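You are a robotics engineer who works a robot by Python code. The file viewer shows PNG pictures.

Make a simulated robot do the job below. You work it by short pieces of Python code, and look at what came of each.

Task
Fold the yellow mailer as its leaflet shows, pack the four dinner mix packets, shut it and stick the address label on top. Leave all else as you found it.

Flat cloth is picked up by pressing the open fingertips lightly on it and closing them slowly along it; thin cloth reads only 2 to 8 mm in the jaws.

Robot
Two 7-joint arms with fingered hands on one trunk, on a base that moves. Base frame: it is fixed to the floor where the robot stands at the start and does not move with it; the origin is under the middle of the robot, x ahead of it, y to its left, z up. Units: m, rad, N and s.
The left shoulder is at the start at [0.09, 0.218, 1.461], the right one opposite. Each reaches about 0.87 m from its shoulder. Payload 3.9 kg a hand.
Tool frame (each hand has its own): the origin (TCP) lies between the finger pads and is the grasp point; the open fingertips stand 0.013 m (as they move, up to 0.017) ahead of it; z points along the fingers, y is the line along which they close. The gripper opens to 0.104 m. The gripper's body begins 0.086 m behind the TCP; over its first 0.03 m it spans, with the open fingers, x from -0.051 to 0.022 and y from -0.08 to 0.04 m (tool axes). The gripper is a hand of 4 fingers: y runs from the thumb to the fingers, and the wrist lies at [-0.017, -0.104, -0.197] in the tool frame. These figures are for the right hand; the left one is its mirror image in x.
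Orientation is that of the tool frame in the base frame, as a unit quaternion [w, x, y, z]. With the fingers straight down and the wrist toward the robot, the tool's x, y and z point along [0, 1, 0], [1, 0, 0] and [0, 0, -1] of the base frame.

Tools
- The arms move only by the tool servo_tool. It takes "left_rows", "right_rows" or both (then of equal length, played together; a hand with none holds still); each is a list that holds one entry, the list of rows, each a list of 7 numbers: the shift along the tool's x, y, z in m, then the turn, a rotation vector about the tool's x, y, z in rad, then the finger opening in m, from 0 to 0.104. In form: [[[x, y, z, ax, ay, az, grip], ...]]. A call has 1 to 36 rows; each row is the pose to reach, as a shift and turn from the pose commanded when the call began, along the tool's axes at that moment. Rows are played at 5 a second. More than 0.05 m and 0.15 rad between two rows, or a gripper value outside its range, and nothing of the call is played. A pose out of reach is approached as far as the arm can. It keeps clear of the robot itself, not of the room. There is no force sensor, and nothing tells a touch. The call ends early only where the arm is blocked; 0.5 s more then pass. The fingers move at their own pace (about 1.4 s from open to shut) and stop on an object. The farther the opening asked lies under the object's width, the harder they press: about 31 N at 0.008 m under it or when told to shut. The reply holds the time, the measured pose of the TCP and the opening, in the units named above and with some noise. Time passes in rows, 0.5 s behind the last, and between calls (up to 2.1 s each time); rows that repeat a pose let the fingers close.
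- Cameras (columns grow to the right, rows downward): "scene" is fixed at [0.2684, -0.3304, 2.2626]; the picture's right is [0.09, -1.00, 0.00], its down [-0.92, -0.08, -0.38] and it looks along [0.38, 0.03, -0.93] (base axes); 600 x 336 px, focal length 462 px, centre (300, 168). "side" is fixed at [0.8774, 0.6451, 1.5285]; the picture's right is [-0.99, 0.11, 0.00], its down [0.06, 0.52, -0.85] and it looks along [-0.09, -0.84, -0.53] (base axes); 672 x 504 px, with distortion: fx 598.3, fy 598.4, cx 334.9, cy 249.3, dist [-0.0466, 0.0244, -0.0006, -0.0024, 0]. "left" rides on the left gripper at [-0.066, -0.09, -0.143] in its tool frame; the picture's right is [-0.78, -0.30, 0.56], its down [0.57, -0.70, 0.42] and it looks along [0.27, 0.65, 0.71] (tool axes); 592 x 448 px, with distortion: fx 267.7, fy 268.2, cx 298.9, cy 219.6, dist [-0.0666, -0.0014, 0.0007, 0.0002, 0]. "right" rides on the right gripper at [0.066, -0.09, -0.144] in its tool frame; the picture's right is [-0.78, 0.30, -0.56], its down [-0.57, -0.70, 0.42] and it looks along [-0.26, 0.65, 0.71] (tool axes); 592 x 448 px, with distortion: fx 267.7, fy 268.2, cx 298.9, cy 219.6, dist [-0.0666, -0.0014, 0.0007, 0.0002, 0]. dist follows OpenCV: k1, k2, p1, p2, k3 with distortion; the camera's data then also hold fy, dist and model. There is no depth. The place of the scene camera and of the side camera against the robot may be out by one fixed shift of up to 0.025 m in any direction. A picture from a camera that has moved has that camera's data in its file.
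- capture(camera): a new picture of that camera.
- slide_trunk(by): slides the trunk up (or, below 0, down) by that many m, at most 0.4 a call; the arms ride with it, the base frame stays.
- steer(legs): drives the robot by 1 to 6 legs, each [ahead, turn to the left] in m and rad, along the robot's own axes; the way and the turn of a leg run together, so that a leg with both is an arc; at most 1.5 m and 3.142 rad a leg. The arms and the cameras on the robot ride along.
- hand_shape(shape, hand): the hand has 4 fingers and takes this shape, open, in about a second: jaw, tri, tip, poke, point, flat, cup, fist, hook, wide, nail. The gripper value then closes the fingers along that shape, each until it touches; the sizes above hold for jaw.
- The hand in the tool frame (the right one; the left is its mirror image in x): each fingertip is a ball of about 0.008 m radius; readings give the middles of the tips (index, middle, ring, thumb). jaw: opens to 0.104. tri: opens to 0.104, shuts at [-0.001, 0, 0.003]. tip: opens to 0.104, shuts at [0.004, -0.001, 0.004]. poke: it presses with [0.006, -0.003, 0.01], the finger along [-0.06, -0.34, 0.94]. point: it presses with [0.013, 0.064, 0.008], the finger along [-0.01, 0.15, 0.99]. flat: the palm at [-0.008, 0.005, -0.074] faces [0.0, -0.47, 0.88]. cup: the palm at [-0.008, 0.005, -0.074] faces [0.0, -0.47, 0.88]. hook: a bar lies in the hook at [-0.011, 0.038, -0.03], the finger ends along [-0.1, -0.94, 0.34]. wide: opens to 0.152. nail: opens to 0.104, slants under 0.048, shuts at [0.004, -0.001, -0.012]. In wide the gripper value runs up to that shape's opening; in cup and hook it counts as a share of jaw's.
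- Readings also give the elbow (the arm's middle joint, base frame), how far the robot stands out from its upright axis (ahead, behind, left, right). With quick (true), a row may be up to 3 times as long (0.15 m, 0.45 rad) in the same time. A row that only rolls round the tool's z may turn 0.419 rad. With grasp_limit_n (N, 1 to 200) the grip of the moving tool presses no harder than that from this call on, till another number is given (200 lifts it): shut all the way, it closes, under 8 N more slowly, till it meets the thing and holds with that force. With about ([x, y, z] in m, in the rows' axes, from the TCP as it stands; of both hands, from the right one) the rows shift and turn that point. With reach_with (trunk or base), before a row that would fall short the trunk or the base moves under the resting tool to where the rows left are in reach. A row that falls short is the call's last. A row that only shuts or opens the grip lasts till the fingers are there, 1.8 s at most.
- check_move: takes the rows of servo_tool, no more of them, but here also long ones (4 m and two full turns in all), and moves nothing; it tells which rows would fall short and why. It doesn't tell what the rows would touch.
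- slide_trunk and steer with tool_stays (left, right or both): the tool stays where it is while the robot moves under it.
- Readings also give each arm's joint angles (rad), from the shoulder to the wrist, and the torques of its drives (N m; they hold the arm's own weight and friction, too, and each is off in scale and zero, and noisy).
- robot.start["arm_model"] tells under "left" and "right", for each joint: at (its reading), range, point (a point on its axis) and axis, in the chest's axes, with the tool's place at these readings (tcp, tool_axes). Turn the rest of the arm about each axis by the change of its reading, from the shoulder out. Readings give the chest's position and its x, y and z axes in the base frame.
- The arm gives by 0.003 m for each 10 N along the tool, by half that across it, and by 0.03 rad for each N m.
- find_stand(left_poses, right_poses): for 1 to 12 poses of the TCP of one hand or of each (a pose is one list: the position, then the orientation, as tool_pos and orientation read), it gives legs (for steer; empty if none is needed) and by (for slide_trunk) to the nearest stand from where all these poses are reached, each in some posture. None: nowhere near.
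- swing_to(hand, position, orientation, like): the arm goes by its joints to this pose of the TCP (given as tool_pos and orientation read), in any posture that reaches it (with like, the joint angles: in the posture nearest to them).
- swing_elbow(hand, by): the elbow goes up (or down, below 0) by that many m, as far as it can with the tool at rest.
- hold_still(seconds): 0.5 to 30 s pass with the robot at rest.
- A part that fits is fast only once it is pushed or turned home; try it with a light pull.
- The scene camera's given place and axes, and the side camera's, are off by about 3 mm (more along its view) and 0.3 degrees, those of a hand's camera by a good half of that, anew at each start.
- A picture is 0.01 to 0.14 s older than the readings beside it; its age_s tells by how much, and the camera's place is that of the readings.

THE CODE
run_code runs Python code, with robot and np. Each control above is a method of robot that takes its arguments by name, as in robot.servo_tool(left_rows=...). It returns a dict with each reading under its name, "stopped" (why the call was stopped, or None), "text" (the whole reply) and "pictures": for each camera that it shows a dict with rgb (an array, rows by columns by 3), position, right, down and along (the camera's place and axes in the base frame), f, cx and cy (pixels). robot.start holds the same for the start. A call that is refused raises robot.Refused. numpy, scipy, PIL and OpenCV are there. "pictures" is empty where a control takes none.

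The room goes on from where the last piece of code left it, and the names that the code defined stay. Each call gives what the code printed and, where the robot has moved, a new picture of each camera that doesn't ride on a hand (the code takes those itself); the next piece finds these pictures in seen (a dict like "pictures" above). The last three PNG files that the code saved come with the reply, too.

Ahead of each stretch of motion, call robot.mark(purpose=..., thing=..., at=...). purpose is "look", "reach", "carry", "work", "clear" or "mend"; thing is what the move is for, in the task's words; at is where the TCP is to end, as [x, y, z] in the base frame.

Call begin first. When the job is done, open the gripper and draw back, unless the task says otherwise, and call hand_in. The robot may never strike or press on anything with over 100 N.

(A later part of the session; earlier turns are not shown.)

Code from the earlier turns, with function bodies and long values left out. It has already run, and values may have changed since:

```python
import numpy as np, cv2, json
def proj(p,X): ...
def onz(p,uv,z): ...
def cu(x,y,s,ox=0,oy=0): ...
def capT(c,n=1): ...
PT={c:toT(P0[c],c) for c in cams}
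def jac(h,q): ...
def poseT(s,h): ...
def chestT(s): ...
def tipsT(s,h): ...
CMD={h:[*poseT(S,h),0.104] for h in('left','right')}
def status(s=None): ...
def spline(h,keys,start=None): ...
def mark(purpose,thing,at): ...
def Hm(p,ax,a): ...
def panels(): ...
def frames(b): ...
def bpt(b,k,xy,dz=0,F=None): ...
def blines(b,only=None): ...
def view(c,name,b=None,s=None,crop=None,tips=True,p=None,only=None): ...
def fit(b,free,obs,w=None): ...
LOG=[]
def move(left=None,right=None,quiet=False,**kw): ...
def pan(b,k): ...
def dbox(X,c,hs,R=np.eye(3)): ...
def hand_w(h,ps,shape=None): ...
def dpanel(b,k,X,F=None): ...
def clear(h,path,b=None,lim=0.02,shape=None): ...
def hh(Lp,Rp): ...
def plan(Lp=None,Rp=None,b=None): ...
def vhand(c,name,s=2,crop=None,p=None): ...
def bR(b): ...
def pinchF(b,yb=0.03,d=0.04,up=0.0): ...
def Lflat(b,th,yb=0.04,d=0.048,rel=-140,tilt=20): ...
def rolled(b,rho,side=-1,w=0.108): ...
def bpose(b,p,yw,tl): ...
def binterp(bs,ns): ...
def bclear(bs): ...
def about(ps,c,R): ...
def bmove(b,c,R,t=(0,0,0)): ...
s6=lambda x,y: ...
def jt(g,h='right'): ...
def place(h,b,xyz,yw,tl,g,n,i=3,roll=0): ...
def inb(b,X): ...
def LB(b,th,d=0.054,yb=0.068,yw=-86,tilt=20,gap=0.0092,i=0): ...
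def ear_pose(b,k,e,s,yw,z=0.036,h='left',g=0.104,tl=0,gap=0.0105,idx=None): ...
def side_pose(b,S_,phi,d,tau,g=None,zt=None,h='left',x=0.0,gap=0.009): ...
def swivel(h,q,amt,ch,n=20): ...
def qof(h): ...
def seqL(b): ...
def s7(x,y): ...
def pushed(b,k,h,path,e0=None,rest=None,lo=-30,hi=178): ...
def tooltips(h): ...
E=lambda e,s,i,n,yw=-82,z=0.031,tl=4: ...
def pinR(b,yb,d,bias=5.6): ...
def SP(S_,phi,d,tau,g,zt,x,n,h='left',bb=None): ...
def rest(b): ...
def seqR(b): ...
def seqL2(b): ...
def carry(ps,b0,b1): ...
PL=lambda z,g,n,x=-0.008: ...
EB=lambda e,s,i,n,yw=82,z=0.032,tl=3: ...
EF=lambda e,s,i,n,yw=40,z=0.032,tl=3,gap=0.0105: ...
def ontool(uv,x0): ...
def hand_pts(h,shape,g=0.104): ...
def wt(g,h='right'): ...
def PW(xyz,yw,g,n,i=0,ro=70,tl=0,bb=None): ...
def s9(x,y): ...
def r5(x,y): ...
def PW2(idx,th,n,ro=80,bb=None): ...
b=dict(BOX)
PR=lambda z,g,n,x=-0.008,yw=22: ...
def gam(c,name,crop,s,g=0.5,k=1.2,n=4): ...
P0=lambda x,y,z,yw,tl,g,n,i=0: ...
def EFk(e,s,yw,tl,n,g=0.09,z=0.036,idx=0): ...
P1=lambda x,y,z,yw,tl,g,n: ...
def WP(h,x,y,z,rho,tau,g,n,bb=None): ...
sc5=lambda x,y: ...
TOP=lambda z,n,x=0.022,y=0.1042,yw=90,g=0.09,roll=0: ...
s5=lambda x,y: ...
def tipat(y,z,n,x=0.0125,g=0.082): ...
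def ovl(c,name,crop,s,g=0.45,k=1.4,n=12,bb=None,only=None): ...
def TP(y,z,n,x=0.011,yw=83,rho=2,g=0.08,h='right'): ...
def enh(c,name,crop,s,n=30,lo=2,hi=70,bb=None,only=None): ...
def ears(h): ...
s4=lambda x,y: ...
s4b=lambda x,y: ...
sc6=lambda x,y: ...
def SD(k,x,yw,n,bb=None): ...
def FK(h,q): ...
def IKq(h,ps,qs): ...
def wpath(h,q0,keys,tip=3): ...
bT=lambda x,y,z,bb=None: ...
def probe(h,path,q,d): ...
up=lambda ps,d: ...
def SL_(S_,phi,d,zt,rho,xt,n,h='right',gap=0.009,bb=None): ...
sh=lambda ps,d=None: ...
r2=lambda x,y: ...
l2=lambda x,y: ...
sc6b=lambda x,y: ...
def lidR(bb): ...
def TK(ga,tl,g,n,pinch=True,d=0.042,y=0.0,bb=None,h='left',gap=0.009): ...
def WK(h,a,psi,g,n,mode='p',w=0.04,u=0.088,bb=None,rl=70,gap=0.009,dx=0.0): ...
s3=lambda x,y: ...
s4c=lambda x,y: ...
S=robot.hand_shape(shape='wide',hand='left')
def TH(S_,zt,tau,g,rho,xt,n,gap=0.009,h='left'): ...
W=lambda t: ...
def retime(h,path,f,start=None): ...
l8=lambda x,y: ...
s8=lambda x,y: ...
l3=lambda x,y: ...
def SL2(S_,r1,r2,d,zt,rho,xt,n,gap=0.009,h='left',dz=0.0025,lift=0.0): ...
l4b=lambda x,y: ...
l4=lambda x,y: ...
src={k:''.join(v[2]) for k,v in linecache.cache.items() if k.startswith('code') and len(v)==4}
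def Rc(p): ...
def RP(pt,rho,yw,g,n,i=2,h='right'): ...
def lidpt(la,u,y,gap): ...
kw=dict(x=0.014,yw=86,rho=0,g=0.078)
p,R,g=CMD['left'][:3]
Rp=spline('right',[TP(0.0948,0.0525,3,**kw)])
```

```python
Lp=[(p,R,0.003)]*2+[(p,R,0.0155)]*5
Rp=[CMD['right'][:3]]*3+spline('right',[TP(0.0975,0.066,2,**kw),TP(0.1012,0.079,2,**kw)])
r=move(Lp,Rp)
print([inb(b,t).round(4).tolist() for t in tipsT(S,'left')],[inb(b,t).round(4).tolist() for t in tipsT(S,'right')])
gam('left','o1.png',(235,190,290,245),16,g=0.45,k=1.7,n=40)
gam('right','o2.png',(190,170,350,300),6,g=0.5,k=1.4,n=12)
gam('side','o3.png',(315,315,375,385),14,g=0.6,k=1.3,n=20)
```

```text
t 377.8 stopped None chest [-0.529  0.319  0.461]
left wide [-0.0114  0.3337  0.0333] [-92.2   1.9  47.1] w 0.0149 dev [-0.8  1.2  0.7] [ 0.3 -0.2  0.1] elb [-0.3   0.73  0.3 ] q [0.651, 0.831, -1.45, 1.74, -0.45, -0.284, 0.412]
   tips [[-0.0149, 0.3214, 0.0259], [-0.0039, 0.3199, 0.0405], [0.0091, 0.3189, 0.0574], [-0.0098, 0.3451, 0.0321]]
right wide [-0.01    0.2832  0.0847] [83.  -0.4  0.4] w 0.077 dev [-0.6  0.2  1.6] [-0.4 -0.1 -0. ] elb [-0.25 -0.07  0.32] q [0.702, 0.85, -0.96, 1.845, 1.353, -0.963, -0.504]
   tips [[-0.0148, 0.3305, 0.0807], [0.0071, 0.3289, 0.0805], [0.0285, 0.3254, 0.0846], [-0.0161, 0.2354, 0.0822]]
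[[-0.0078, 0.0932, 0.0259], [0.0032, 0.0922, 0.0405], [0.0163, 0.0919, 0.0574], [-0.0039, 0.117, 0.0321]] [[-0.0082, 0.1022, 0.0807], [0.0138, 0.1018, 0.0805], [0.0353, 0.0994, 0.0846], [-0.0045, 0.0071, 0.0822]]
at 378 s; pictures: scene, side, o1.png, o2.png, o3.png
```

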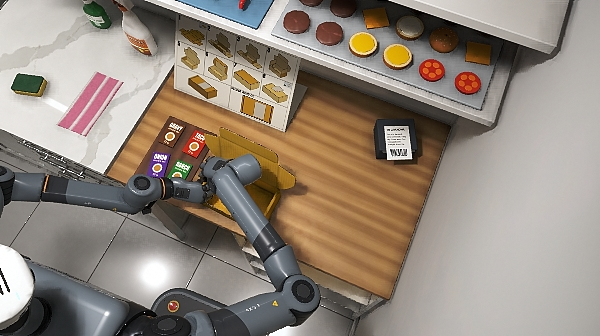

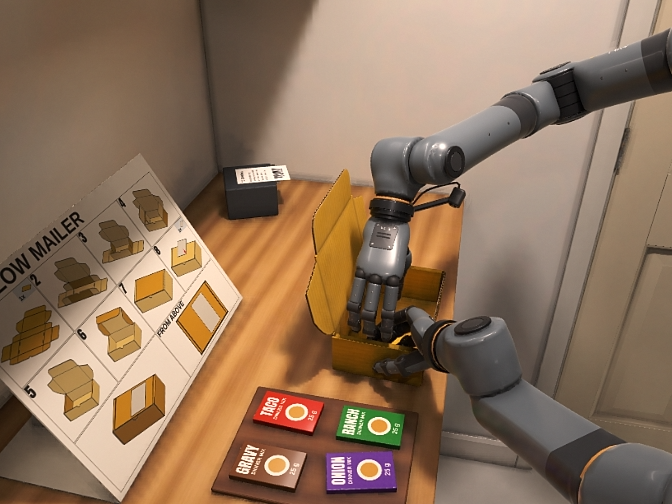

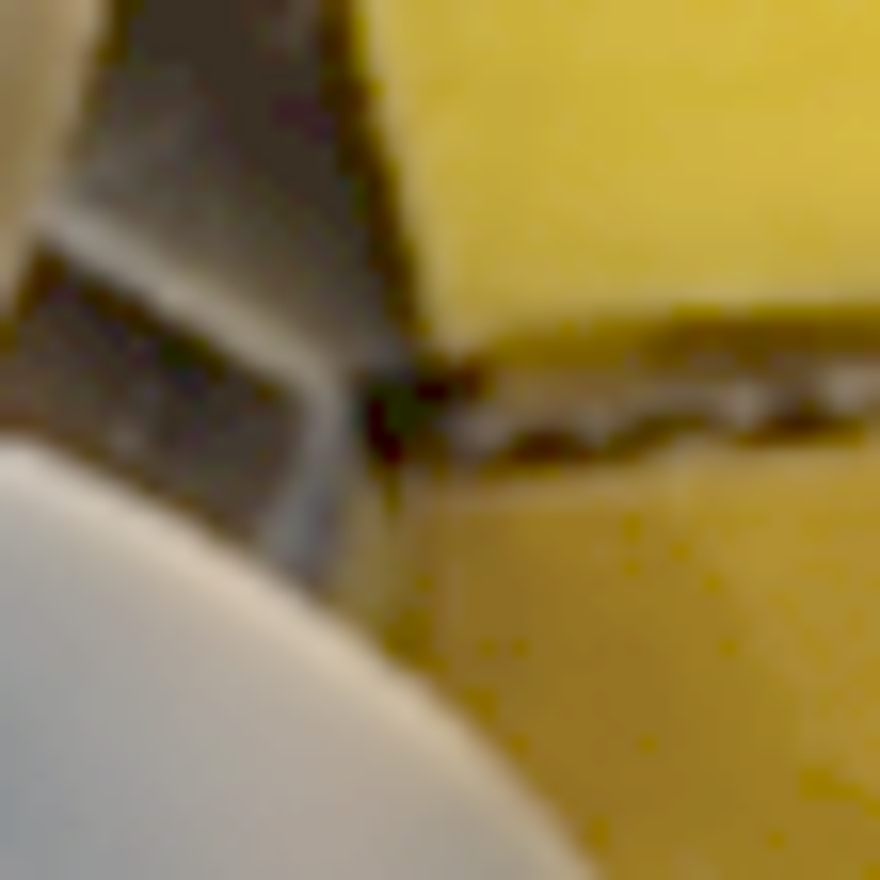

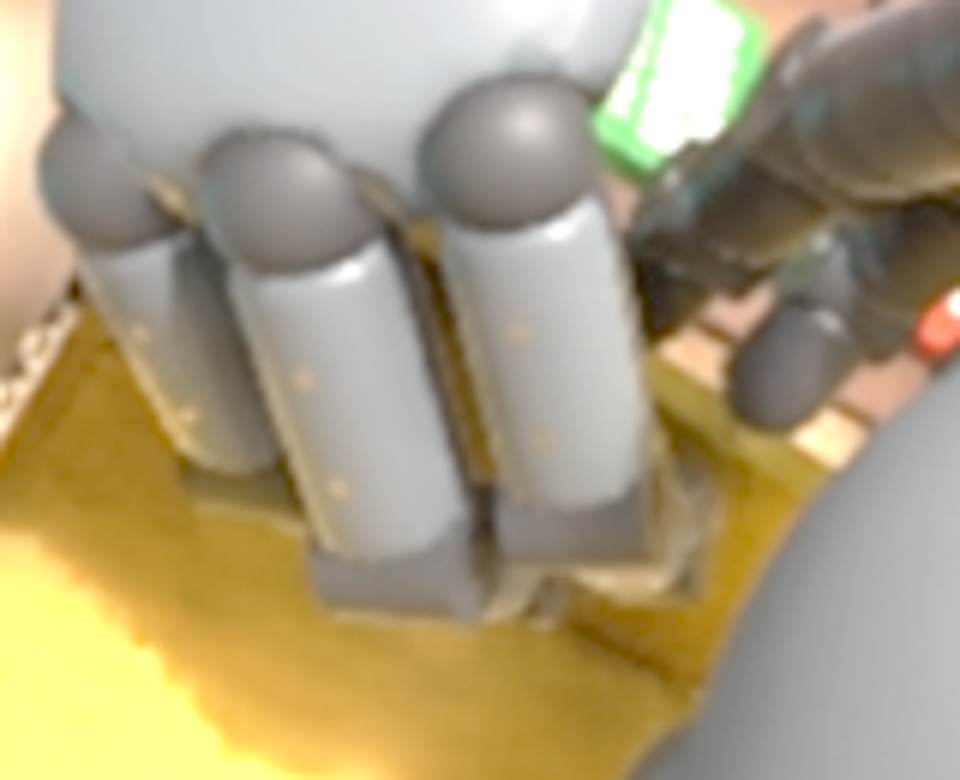

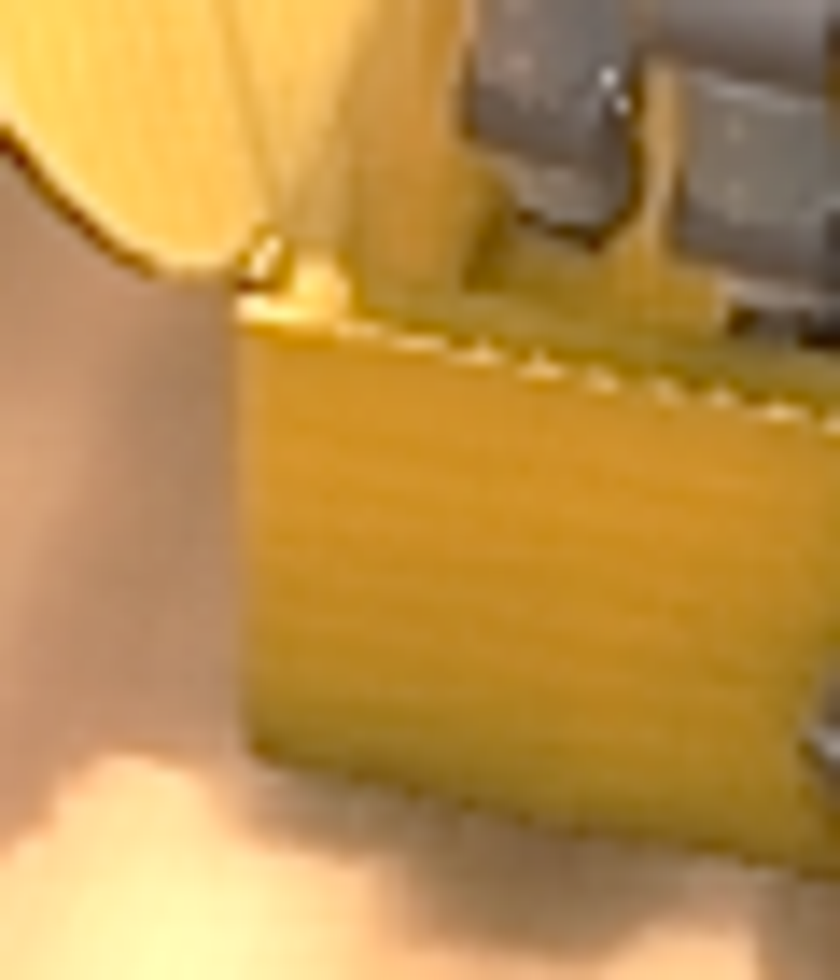

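```python
def camat(h,s):
    p=dict(capT(h)); p0,R0_=poseT(S,h); p1,R1=poseT(s,h); M=R1@R0_.T
    p['position']=p1+M@(p['position']-p0)
    for k in('right','down','along'): p[k]=M@np.array(p[k])
    return p
def band(p,bb,sg,r1=90):
    out=[]
    for x in (-0.064,-0.05):
        a=np.radians(r1); c1=np.array([0.108,0.065]); d=np.array([-np.sin(a),np.cos(a)]); n=np.array([np.cos(a),np.sin(a)])
        pts=[(0.10925,0.065),c1+0.00125*n,c1+0.006*d+0.00125*n]
        uv=proj(p,[bT(x,sg*y,z,bb) for y,z in pts]); e=proj(p,[bT(x+0.01,sg*0.10925,0.065,bb)])[0]-uv[0]
        out.append([round(float((q-uv[0])[0]-(q-uv[0])[1]*e[0]/e[1]),1) for q in uv[1:]]+[uv[0].round(0).tolist()])
    return out
s333=[l[0] for l in LOG if abs(l[0]['clock']-332.8)<0.05][0]; s304=[l[0] for l in LOG if abs(l[0]['clock']-304.2)<0.05][0]
for r1 in (90,80,70,60):
    print(r1,'right333',band(camat('right',s333),dict(b,x=-0.0355,y=0.2288,yaw=-14.0),-1,r1))
    print('   left now',band(camat('left',S),b,1,r1))
    print('   left304',band(camat('left',s304),dict(b,x=-0.039,y=0.2327,yaw=-14.3),1,r1))
```

```text
90 right333 [[3.7, 7.4, [332.0, 213.0]], [3.4, 6.8, [334.0, 235.0]]]
   left now [[-3.1, -5.4, [260.0, 222.0]], [-2.9, -5.0, [260.0, 241.0]]]
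   left304 [[-3.5, -6.3, [254.0, 201.0]], [-3.2, -5.8, [254.0, 224.0]]]
80 right333 [[3.5, 9.5, [332.0, 213.0]], [3.2, 8.7, [334.0, 235.0]]]
   left now [[-3.0, -7.4, [260.0, 222.0]], [-2.8, -6.9, [260.0, 241.0]]]
   left304 [[-3.3, -8.4, [254.0, 201.0]], [-3.1, -7.8, [254.0, 224.0]]]
70 right333 [[3.2, 11.3, [332.0, 213.0]], [2.9, 10.4, [334.0, 235.0]]]
   left now [[-2.8, -9.2, [260.0, 222.0]], [-2.6, -8.5, [260.0, 241.0]]]
   left304 [[-3.1, -10.3, [254.0, 201.0]], [-2.9, -9.6, [254.0, 224.0]]]
60 right333 [[2.9, 12.9, [332.0, 213.0]], [2.6, 11.8, [334.0, 235.0]]]
   left now [[-2.5, -10.8, [260.0, 222.0]], [-2.4, -10.0, [260.0, 241.0]]]
   left304 [[-2.8, -12.0, [254.0, 201.0]], [-2.6, -11.1, [254.0, 224.0]]]
at 378 s; pictures: none, as the robot has not moved
```

```python
print([l[0]['clock'] for l in LOG if 'click' in l[0]['text'].lower()])
print(S['text'][:1500])
def force(h,s,s0):
    q=np.array(s[h+'_joint angles']); J=jac(h,q)[3]; dt=np.array(s[h+'_joint torques'])-np.array(s0[h+'_joint torques'])
    return (chestT(s)[1]@np.linalg.lstsq(J[:3].T,dt,rcond=None)[0]).round(1)
G={round(l[0]['clock'],1):l[0] for l in LOG}
for t in (369.3,370.8,371.7,374.7,375.8): print(t,force('right',G[t],G[368.0]),force('right',G[t],G[377.8]))
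for t in (326.2,327.5,329.2): print(t,force('left',G[t],G[324.7]))
print(298.8,force('right',G[298.8],G[301.7]))
```

```text
[]
clock: 377.8
left_tool_pos: [0.7395, 0.0043, 0.9343]
left_orientation: [0.088, 0.902, -0.162, 0.39]
left_width: 0.0149
left_shape: wide
left_fingertips: [[-0.0077, 0.0121, 0.0031], [0.0104, 0.0137, 0.0013], [0.0317, 0.0147, -0.0006], [0.0002, -0.0115, 0.0015]]
left_joint angles: [0.651, 0.831, -1.45, 1.74, -0.45, -0.284, 0.412]
left_joint torques: [11.35, 3.06, 5.76, 4.54, -0.36, -0.01, 0.02]
left_elbow: [0.5969, 0.4694, 1.2034]
right_tool_pos: [0.7245, -0.0439, 0.9857]
right_orientation: [-0.004, 0.225, 0.974, -0.003]
right_width: 0.077
right_shape: wide
right_fingertips: [[0.0106, 0.0464, 0.0037], [-0.0114, 0.0475, 0.0038], [-0.033, 0.0466, -0.0005], [0.0002, -0.0482, 0.0029]]
right_joint angles: [0.702, 0.85, -0.96, 1.845, 1.353, -0.963, -0.504]
right_joint torques: [13.01, 5.06, 10.41, 3.44, -0.32, 0.57, -0.02]
right_elbow: [0.3833, -0.3053, 1.2249]
left joints allow a turn about the tool's z of: [1.222, -0.873]
right joints allow a turn about the tool's z of: [2.443, -2.793]
trunk travel left (down, up): [-0.815, 0.125]
robot x, y, heading: [0.2453, 0.1557, -0.292]
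stands out: [0.572, 0.242, 0.469, 0.476]
chest position: [0.2453, 0.1582, 1.3623]
chest axes: [[0.9581, -0.2866, 0.0001], [0.2866, 0.9581, 0.0001], [-0.0001, 0.0, 1.0]]
369.3 [ -0.7  -2.3 -11.6] [ -2.2  -4.6 -10.4]
370.8 [ -2.3  -5.5 -24.8] [ -4.   -7.8 -23.6]
371.7 [ -3.4  -6.4 -23.1] [ -5.   -8.7 -21.9]
374.7 [ -0.6  -0.8 -21.6] [ -2.2  -3.1 -20.4]
375.8 [ -0.2  -0.4 -27.9] [ -1.8  -2.7 -26.7]
326.2 [  0.8  -1.  -13.9]
327.5 [  4.   -1.7 -27.5]
329.2 [  0.2   1.2 -22.1]
298.8 [ -4.1  -4.5 -21.3]
at 378 s; pictures: none, as the robot has not moved
```

```python
print(b)
status()
```

```text
{'x': -0.012, 'y': 0.228, 'z': 0.002, 'yaw': -3.0, 'pitch': 0, 'roll': 0, 'F': 88.9401743603227, 'B': 91.75038239375947, 'lid': -5, 'tuck': 8.072111190209078, 'eFL': 90, 'eBL': 90, 'SL': 90, 'rL': 62, 'IL': 118, 'wL': 2.9419597638095896, 'eFR': 90, 'eBR': 90, 'SR': 90, 'rR': 90, 'IR': 90, 'wR': 1.455810637015917}
t 377.8 stopped None chest [-0.529  0.319  0.461]
left wide [-0.0114  0.3337  0.0333] [-92.2   1.9  47.1] w 0.0149 dev [-0.8  1.2  0.7] [ 0.3 -0.2  0.1] elb [-0.3   0.73  0.3 ] q [0.651, 0.831, -1.45, 1.74, -0.45, -0.284, 0.412]
   tips [[-0.0149, 0.3214, 0.0259], [-0.0039, 0.3199, 0.0405], [0.0091, 0.3189, 0.0574], [-0.0098, 0.3451, 0.0321]]
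right wide [-0.01    0.2832  0.0847] [83.  -0.4  0.4] w 0.077 dev [-0.6  0.2  1.6] [-0.4 -0.1 -0. ] elb [-0.25 -0.07  0.32] q [0.702, 0.85, -0.96, 1.845, 1.353, -0.963, -0.504]
   tips [[-0.0148, 0.3305, 0.0807], [0.0071, 0.3289, 0.0805], [0.0285, 0.3254, 0.0846], [-0.0161, 0.2354, 0.0822]]
at 378 s; pictures: none, as the robot has not moved
```

```python
b['rL']=90; b['IL']=90; b['lid']=-15
view('scene','o1.png',b,2)
view('side','o2.png',b,2)
view('left','o3.png',b,2)
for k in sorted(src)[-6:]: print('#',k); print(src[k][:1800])
```

```text
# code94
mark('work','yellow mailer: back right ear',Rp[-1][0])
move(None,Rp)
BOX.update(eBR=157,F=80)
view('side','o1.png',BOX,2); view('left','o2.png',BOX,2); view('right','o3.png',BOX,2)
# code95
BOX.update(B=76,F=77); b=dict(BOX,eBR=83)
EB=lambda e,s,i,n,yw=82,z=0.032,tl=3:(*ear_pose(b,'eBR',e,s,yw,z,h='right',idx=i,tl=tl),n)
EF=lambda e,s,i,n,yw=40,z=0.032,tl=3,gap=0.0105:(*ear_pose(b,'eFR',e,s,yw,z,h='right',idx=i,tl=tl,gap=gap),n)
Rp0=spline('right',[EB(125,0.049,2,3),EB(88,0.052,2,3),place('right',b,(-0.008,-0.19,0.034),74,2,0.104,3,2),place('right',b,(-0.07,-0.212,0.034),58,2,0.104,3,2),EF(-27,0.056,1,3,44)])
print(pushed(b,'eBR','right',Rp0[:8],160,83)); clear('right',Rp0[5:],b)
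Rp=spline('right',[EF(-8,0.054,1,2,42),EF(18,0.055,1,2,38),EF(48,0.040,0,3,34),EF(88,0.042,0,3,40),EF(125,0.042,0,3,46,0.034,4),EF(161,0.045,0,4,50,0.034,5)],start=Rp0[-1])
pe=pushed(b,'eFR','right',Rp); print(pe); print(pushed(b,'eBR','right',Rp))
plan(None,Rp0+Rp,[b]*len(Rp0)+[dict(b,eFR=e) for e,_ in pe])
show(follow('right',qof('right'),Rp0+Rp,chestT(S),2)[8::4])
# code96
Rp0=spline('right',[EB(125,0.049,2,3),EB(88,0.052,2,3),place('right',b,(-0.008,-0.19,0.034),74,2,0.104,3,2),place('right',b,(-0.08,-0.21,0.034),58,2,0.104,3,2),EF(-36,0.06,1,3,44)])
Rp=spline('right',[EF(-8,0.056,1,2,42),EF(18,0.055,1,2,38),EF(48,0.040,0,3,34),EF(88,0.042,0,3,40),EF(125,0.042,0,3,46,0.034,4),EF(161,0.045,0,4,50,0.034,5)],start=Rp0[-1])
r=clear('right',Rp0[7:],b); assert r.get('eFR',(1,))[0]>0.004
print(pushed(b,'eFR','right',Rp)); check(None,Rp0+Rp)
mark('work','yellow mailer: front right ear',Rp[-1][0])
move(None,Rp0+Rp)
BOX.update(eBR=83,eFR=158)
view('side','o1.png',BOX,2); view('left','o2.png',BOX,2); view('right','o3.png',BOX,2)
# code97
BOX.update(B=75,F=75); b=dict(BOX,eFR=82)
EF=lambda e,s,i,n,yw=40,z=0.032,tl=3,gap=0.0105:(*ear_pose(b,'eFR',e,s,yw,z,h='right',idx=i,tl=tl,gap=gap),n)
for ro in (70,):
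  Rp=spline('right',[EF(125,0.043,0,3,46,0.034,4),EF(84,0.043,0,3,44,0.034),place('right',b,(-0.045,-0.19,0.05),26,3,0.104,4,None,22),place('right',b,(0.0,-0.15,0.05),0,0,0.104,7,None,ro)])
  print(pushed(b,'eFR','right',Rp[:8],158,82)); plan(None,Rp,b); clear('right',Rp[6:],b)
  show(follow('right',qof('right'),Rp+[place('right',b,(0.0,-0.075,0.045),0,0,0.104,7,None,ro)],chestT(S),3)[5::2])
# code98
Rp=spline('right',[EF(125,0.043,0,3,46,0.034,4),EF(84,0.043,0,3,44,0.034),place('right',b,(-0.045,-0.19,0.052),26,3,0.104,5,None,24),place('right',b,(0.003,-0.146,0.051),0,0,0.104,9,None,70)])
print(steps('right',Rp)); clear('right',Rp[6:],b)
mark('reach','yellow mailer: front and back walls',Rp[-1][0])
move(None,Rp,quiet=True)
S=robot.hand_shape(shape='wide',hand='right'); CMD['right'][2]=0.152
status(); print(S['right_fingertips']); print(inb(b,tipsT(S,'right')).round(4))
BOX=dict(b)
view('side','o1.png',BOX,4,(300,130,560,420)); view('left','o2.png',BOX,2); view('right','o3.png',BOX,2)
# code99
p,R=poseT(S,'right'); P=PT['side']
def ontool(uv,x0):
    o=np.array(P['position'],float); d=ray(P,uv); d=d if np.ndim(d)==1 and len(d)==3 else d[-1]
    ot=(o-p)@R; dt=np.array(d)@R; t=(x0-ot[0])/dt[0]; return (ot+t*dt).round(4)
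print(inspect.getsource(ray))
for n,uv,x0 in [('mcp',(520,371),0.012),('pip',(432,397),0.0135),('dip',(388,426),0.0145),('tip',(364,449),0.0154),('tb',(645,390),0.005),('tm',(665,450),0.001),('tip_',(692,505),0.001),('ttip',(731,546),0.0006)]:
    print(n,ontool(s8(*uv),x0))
at 378 s; pictures: o1.png, o2.png, o3.png
```

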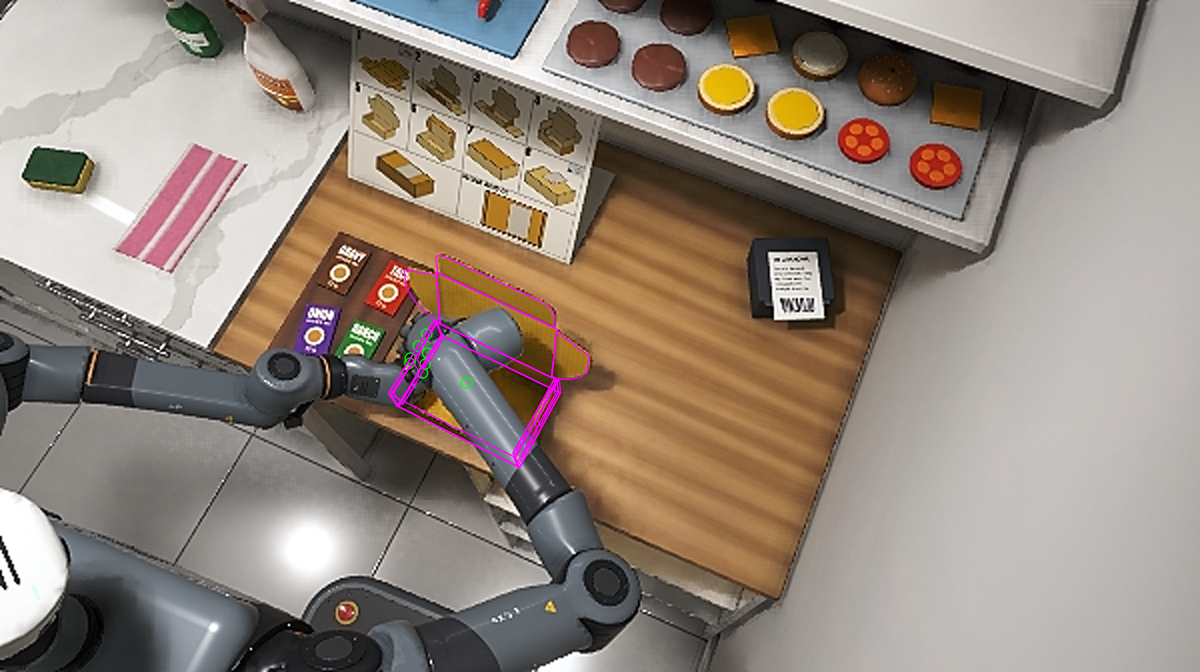

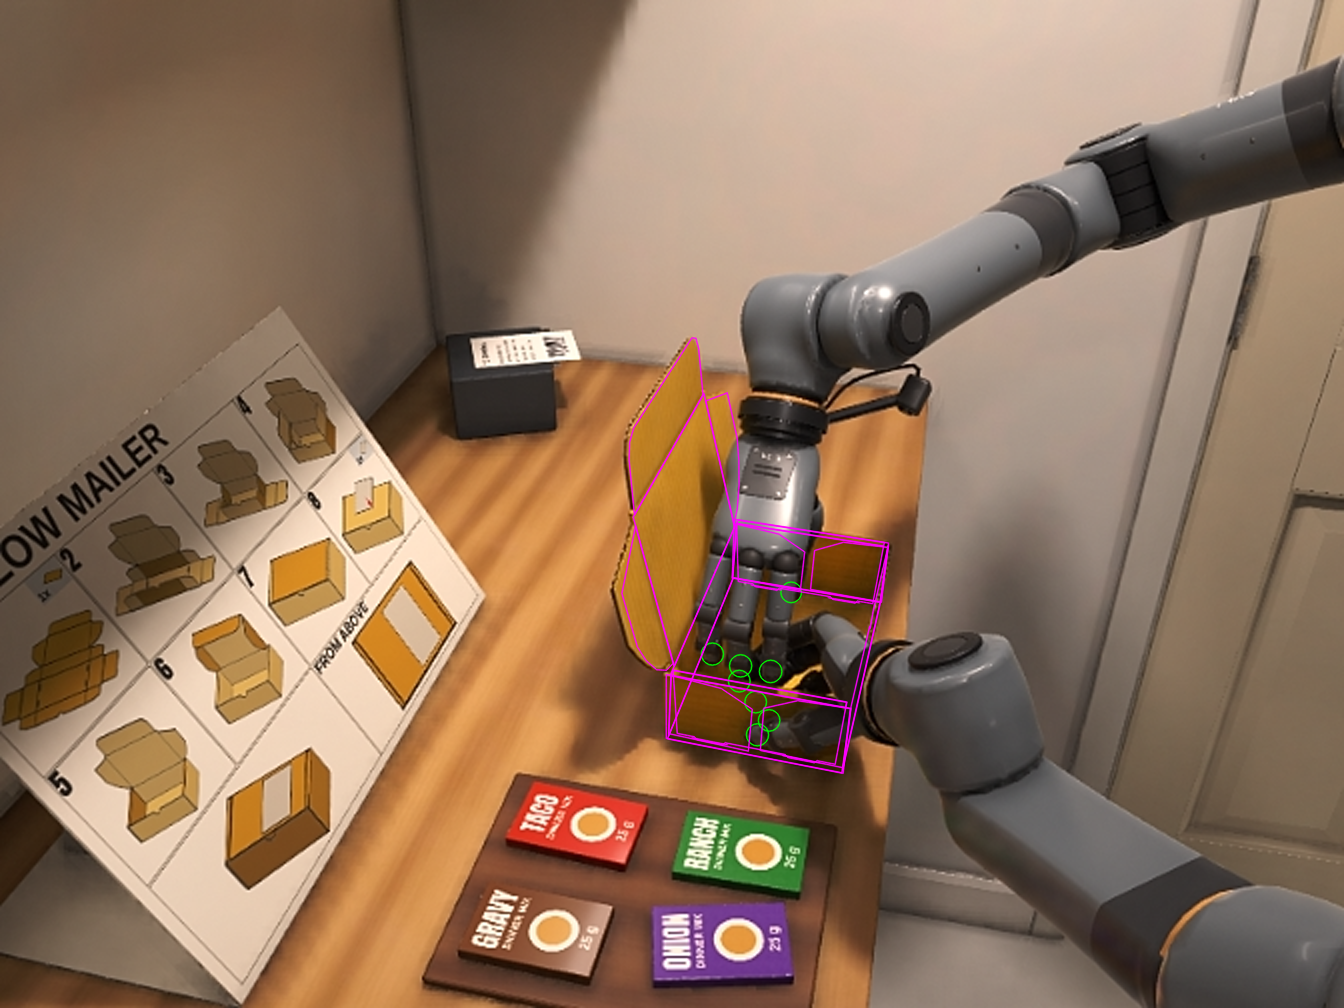

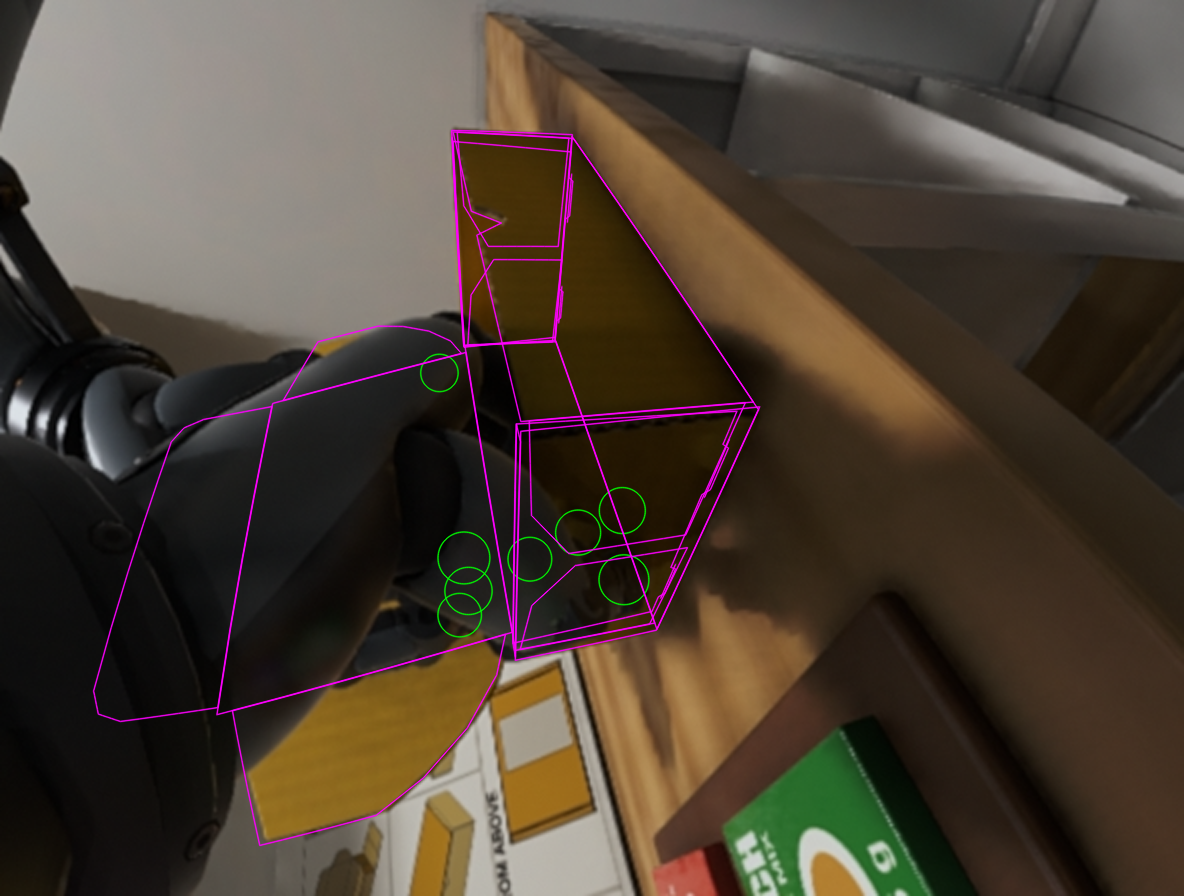

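```python
import linecache
ks=sorted([k for k in linecache.cache if 'code' in k],key=lambda k:int(''.join(c for c in k if c.isdigit()) or 0))
print(ks[-12:])
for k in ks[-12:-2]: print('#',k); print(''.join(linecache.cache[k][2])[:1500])
view('right','o1.png',b,2)
gam('right','o2.png',(0,0,592,448),2,g=0.5,k=1.3,n=10)
```

```text
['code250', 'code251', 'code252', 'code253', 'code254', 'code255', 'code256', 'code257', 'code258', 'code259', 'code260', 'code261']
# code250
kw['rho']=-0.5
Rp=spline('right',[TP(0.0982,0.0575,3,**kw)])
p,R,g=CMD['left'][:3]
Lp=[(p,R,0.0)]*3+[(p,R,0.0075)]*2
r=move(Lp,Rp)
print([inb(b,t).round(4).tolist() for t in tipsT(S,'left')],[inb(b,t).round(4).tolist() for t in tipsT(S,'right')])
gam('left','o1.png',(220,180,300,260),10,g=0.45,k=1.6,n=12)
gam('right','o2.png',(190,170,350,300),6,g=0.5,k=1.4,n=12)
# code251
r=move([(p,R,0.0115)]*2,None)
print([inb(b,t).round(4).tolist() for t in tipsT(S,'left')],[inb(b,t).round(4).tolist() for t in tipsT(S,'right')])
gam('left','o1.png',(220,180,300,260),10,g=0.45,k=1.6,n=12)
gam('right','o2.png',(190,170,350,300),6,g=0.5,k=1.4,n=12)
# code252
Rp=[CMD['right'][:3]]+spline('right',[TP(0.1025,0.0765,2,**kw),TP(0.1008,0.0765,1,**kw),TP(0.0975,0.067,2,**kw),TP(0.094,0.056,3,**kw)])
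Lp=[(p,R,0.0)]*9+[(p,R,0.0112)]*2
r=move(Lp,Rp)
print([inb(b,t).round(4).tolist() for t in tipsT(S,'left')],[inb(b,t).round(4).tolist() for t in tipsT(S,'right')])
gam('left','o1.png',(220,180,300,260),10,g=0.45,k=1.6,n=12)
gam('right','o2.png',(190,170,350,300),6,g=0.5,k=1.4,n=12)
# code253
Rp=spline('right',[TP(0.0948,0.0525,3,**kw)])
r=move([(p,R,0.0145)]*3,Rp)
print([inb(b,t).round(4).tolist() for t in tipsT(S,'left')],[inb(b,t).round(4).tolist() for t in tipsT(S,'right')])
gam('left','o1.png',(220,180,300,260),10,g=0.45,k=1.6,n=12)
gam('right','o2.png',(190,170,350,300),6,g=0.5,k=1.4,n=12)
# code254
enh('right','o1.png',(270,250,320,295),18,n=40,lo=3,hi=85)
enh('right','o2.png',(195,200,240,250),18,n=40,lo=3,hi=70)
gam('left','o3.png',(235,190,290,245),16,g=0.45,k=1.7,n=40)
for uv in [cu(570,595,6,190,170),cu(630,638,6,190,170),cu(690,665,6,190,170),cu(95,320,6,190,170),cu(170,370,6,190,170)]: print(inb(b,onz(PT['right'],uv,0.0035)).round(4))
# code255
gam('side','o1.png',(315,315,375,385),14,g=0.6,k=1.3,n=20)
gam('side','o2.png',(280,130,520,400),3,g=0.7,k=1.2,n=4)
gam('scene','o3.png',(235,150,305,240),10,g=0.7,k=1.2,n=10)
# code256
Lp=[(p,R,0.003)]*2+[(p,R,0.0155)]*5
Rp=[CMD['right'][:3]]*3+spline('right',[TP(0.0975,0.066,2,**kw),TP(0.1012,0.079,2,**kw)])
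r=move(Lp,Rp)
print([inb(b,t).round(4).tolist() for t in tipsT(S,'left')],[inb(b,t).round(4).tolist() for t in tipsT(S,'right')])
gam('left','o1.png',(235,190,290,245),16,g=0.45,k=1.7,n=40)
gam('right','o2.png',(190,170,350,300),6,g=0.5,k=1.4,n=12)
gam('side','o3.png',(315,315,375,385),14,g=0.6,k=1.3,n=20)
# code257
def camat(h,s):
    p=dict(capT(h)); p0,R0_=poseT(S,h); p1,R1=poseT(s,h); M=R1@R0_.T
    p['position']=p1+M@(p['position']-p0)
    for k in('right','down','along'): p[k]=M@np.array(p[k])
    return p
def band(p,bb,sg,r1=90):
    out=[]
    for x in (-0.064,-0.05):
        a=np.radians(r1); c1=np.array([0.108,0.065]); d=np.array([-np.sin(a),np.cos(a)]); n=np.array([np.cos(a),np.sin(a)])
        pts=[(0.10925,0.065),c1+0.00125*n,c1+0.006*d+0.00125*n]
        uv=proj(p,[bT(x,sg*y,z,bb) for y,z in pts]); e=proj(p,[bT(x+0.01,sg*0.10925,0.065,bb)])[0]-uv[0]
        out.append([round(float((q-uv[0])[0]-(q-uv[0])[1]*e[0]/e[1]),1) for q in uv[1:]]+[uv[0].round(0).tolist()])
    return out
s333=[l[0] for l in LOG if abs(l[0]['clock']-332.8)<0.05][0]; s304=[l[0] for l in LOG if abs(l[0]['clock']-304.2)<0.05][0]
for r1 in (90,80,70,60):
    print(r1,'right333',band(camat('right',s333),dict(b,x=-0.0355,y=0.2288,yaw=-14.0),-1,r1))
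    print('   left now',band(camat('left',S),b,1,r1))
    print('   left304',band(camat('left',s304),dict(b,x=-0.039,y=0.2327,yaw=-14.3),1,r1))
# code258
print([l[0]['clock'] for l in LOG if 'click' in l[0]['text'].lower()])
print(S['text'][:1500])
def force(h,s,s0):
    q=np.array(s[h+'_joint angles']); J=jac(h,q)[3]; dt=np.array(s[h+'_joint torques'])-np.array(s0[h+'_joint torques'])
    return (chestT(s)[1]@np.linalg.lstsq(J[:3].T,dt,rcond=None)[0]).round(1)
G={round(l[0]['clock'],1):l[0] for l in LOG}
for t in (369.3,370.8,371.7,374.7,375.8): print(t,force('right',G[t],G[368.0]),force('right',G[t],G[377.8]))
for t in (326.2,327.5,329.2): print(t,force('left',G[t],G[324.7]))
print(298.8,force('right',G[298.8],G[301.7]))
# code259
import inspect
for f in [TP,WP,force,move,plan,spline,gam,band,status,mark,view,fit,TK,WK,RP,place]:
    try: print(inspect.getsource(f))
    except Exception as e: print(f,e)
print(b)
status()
at 378 s; pictures: o1.png, o2.png
```

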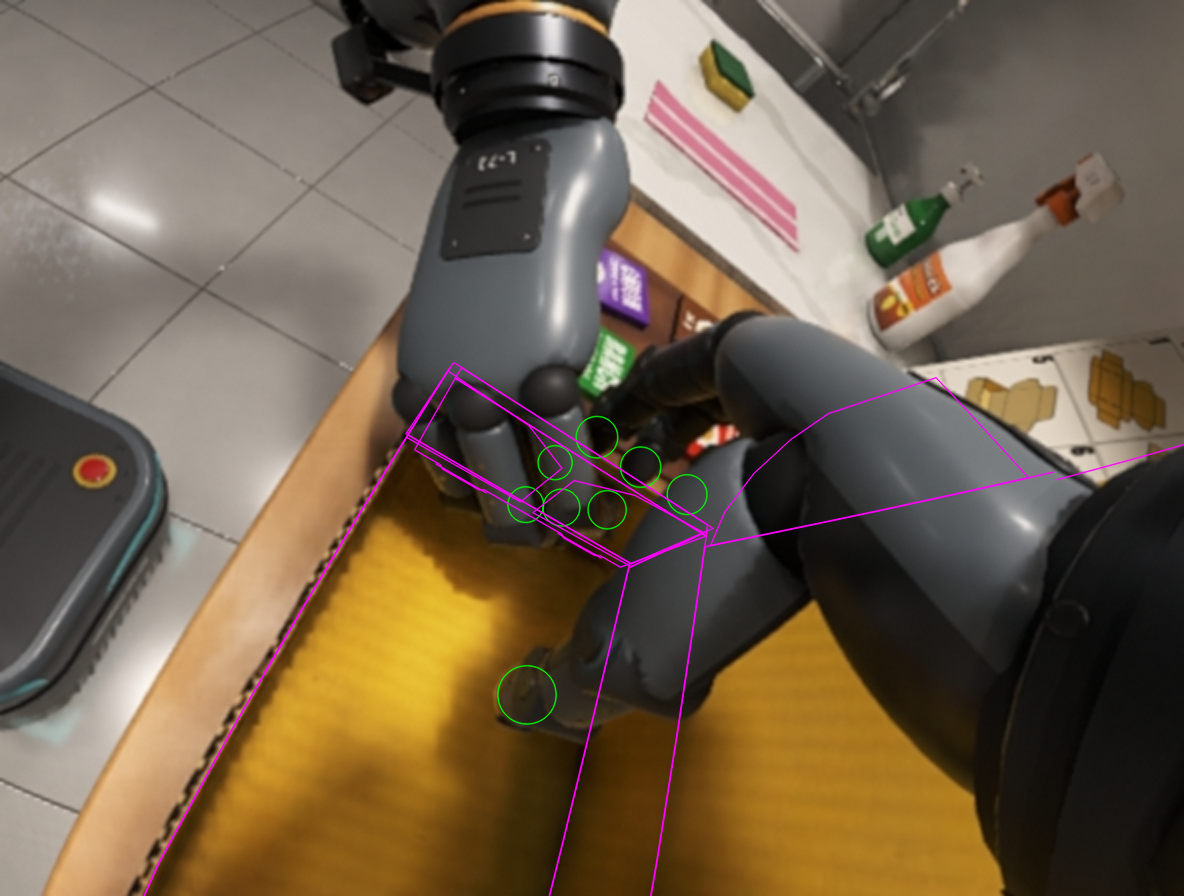

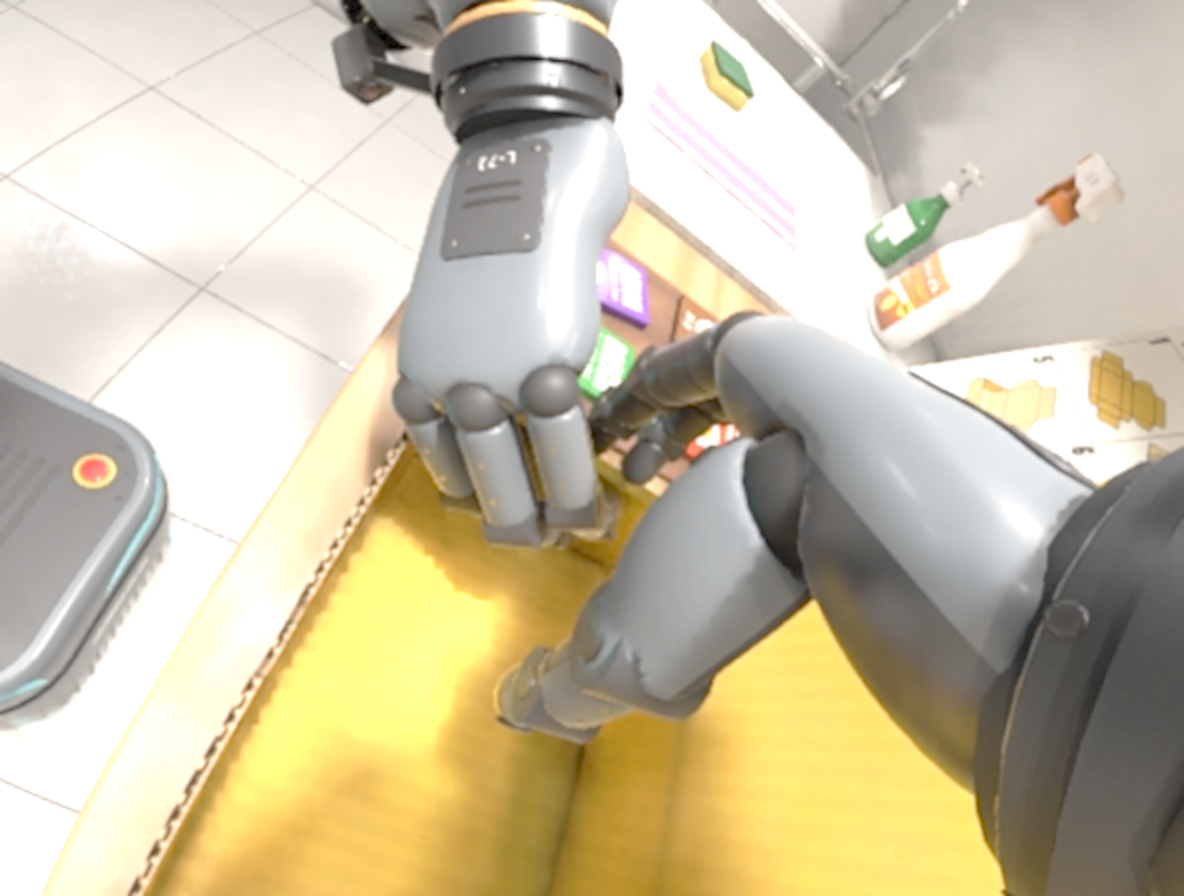

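```python
for r_,c_ in LOG[-9:]:
    pr,Rr=poseT(r_,'right')
    print(round(r_['clock'],1),'cmdR',inb(b,c_['right'][0]).round(4),'act',inb(b,pr).round(4),'w',r_['right_width'],'tipsR',[inb(b,t).round(4).tolist() for t in tipsT(r_,'right')[:3]],'F',force('right',r_,G[377.8]),'gL',c_['left'][2],r_['left_width'])
    print('      tipsL',[inb(b,t).round(4).tolist() for t in tipsT(r_,'left')])
gam('left','o1.png',(235,190,290,245),16,g=0.45,k=1.7,n=40)
```

```text
360.5 cmdR [-0.038  -0.1051  0.0303] act [-0.0398 -0.1075  0.0314] w 0.0055 tipsR [[-0.0413, -0.0974, 0.0237], [-0.0281, -0.1005, 0.0363], [-0.0189, -0.1037, 0.0537]] F [-29.6  -1.6  11.5] gL 0.0 0.0107
      tipsL [[0.0186, 0.0864, 0.0273], [0.0304, 0.0816, 0.04], [0.0413, 0.0764, 0.054], [0.0308, 0.102, 0.033]]
362.2 cmdR [ 0.005  -0.1036  0.0303] act [ 0.0046 -0.1043  0.032 ] w 0.0057 tipsR [[-0.0002, -0.0953, 0.0243], [0.0132, -0.0938, 0.037], [0.0253, -0.093, 0.054]] F [-21.5 -11.4  13.1] gL 0.0 0.0108
      tipsL [[-0.0101, 0.0966, 0.028], [0.0027, 0.0962, 0.0407], [0.0151, 0.0956, 0.0569], [-0.004, 0.1155, 0.0337]]
368.0 cmdR [-0.0003  0.0589  0.088 ] act [-0.0006  0.0576  0.088 ] w 0.0777 tipsR [[-0.0083, 0.104, 0.0845], [0.013, 0.1035, 0.0835], [0.0356, 0.1017, 0.0882]] F [-1.5 -2.3  1.1] gL 0.0 0.0107
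      tipsL [[-0.0092, 0.0958, 0.0251], [0.0027, 0.0953, 0.0402], [0.0153, 0.0946, 0.054], [-0.0038, 0.1151, 0.0319]]
369.3 cmdR [-0.0003  0.0544  0.0715] act [-0.0001  0.0557  0.0782] w 0.0785 tipsR [[-0.0074, 0.1032, 0.0749], [0.0138, 0.1038, 0.0767], [0.036, 0.1, 0.0797]] F [ -2.2  -4.6 -10.4] gL 0.0 0.0105
      tipsL [[-0.0074, 0.0972, 0.0246], [0.0045, 0.0967, 0.0397], [0.0173, 0.096, 0.0534], [-0.002, 0.1165, 0.0314]]
370.8 cmdR [-0.0002  0.0521  0.0616] act [0.0003 0.0575 0.077 ] w 0.0786 tipsR [[-0.0083, 0.1038, 0.0749], [0.0149, 0.1046, 0.0753], [0.0362, 0.1018, 0.08]] F [ -4.   -7.8 -23.6] gL 0.0075 0.0105
      tipsL [[-0.0099, 0.0947, 0.0241], [0.0031, 0.0957, 0.0392], [0.0148, 0.0949, 0.0544], [-0.0043, 0.1153, 0.0319]]
371.7 cmdR [-0.0002  0.0521  0.0616] act [-0.0007  0.058   0.077 ] w 0.0789 tipsR [[-0.0087, 0.1056, 0.0748], [0.0133, 0.1046, 0.0755], [0.0352, 0.1023, 0.08]] F [ -5.   -8.7 -21.9] gL 0.0115 0.0129
      tipsL [[-0.0091, 0.0937, 0.0263], [0.0033, 0.0931, 0.0403], [0.0167, 0.0933, 0.0567], [-0.0041, 0.1173, 0.0331]]
374.7 cmdR [-0.0002  0.0479  0.0601] act [0.0003 0.0508 0.0742] w 0.0786 tipsR [[-0.0073, 0.1004, 0.0729], [0.0137, 0.0961, 0.0727], [0.0362, 0.0952, 0.0763]] F [ -2.2  -3.1 -20.4] gL 0.0112 0.0126
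      tipsL [[-0.0088, 0.0934, 0.0267], [0.0032, 0.0927, 0.041], [0.0153, 0.0918, 0.0583], [-0.0038, 0.117, 0.0335]]
375.8 cmdR [-0.0002  0.0487  0.0566] act [-0.0022  0.0525  0.0752] w 0.0769 tipsR [[-0.0097, 0.0997, 0.0738], [0.0129, 0.0968, 0.0737], [0.0338, 0.0967, 0.0779]] F [ -1.8  -2.7 -26.7] gL 0.0145 0.0166
      tipsL [[-0.0091, 0.0936, 0.0263], [0.0032, 0.0916, 0.0401], [0.015, 0.0924, 0.0578], [-0.006, 0.1159, 0.0325]]
377.8 cmdR [-0.0002  0.0551  0.0831] act [-0.0009  0.0552  0.0847] w 0.077 tipsR [[-0.0082, 0.1022, 0.0807], [0.0138, 0.1018, 0.0805], [0.0353, 0.0994, 0.0846]] F [0. 0. 0.] gL 0.0155 0.0149
      tipsL [[-0.0078, 0.0932, 0.0259], [0.0032, 0.0922, 0.0405], [0.0163, 0.0919, 0.0574], [-0.0039, 0.117, 0.0321]]
at 378 s; pictures: o1.png
```

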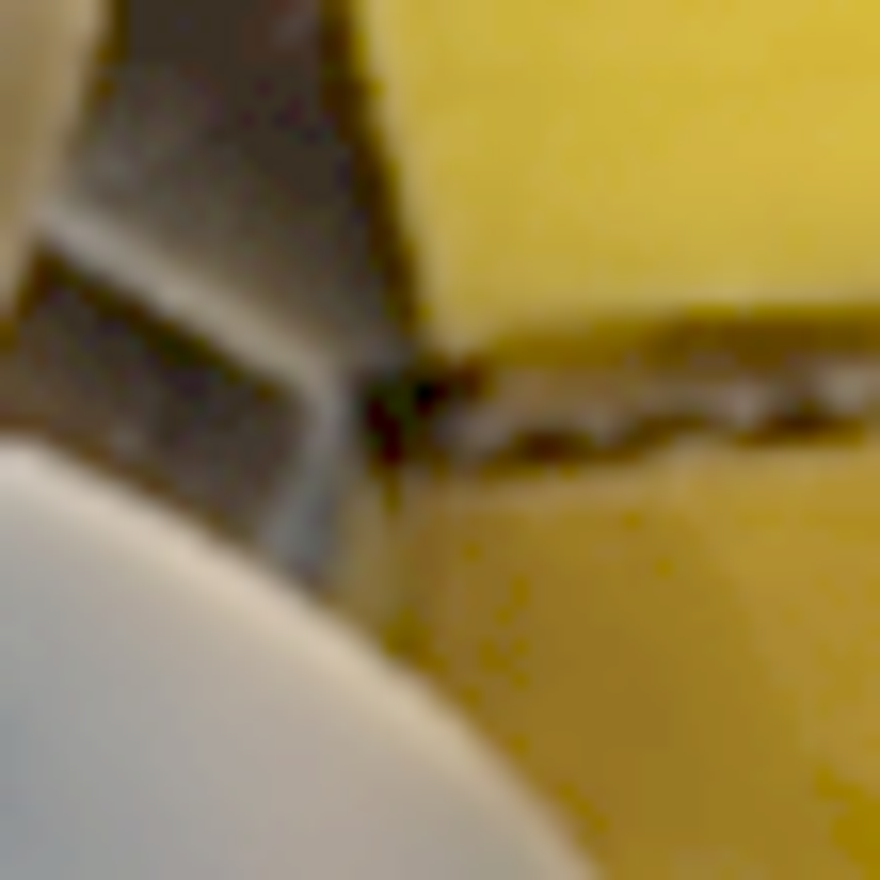

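```python
p,R,_=CMD['left'][:3]
Rp=spline('right',[TP(0.1008,0.0765,1,**kw),TP(0.0985,0.067,1,**kw),TP(0.0956,0.055,2,**kw),TP(0.0935,0.0435,3,**kw)])
Lp=[(p,R,0.0)]*6+[(p,R,0.0112)]*2
mark('work','yellow mailer: left inner wall, tabs into their slots',Rp[-1][0])
r=move(Lp,Rp)
print([inb(b,t).round(4).tolist() for t in tipsT(S,'left')],[inb(b,t).round(4).tolist() for t in tipsT(S,'right')],force('right',S,G[377.8]))
gam('left','o1.png',(235,190,290,245),16,g=0.45,k=1.7,n=40)
gam('right','o2.png',(190,170,350,300),6,g=0.5,k=1.4,n=12)
```

```text
t 379.9 stopped None chest [-0.534  0.318  0.461]
left wide [-0.0144  0.3341  0.0341] [-92.1   1.8  47.2] w 0.0116 dev [-3.7  1.7  1.5] [ 0.3 -0.3  0.2] elb [-0.3   0.73  0.3 ] q [0.653, 0.826, -1.45, 1.73, -0.449, -0.281, 0.412]
   tips [[-0.0178, 0.3219, 0.0267], [-0.0048, 0.3202, 0.0404], [0.0071, 0.32, 0.0568], [-0.0119, 0.3445, 0.0334]]
right wide [-0.0095  0.2816  0.073 ] [83.3  4.  -1.1] w 0.0787 dev [ 0.2  6.3 25.4] [ 3.8 -2.1  0.3] elb [-0.26 -0.07  0.32] q [0.648, 0.848, -0.939, 1.817, 1.388, -0.883, -0.609]
   tips [[-0.0142, 0.3311, 0.0718], [0.008, 0.3274, 0.0735], [0.0286, 0.3239, 0.0774], [-0.0153, 0.2341, 0.0667]]
[[-0.0107, 0.0935, 0.0267], [0.0024, 0.0924, 0.0404], [0.0143, 0.0928, 0.0568], [-0.006, 0.1164, 0.0334]] [[-0.0076, 0.1029, 0.0718], [0.0147, 0.1003, 0.0735], [0.0355, 0.0979, 0.0774], [-0.0036, 0.0059, 0.0667]] [ -5.7  -7.9 -37. ]
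at 380 s; pictures: scene, side, o1.png, o2.png
```

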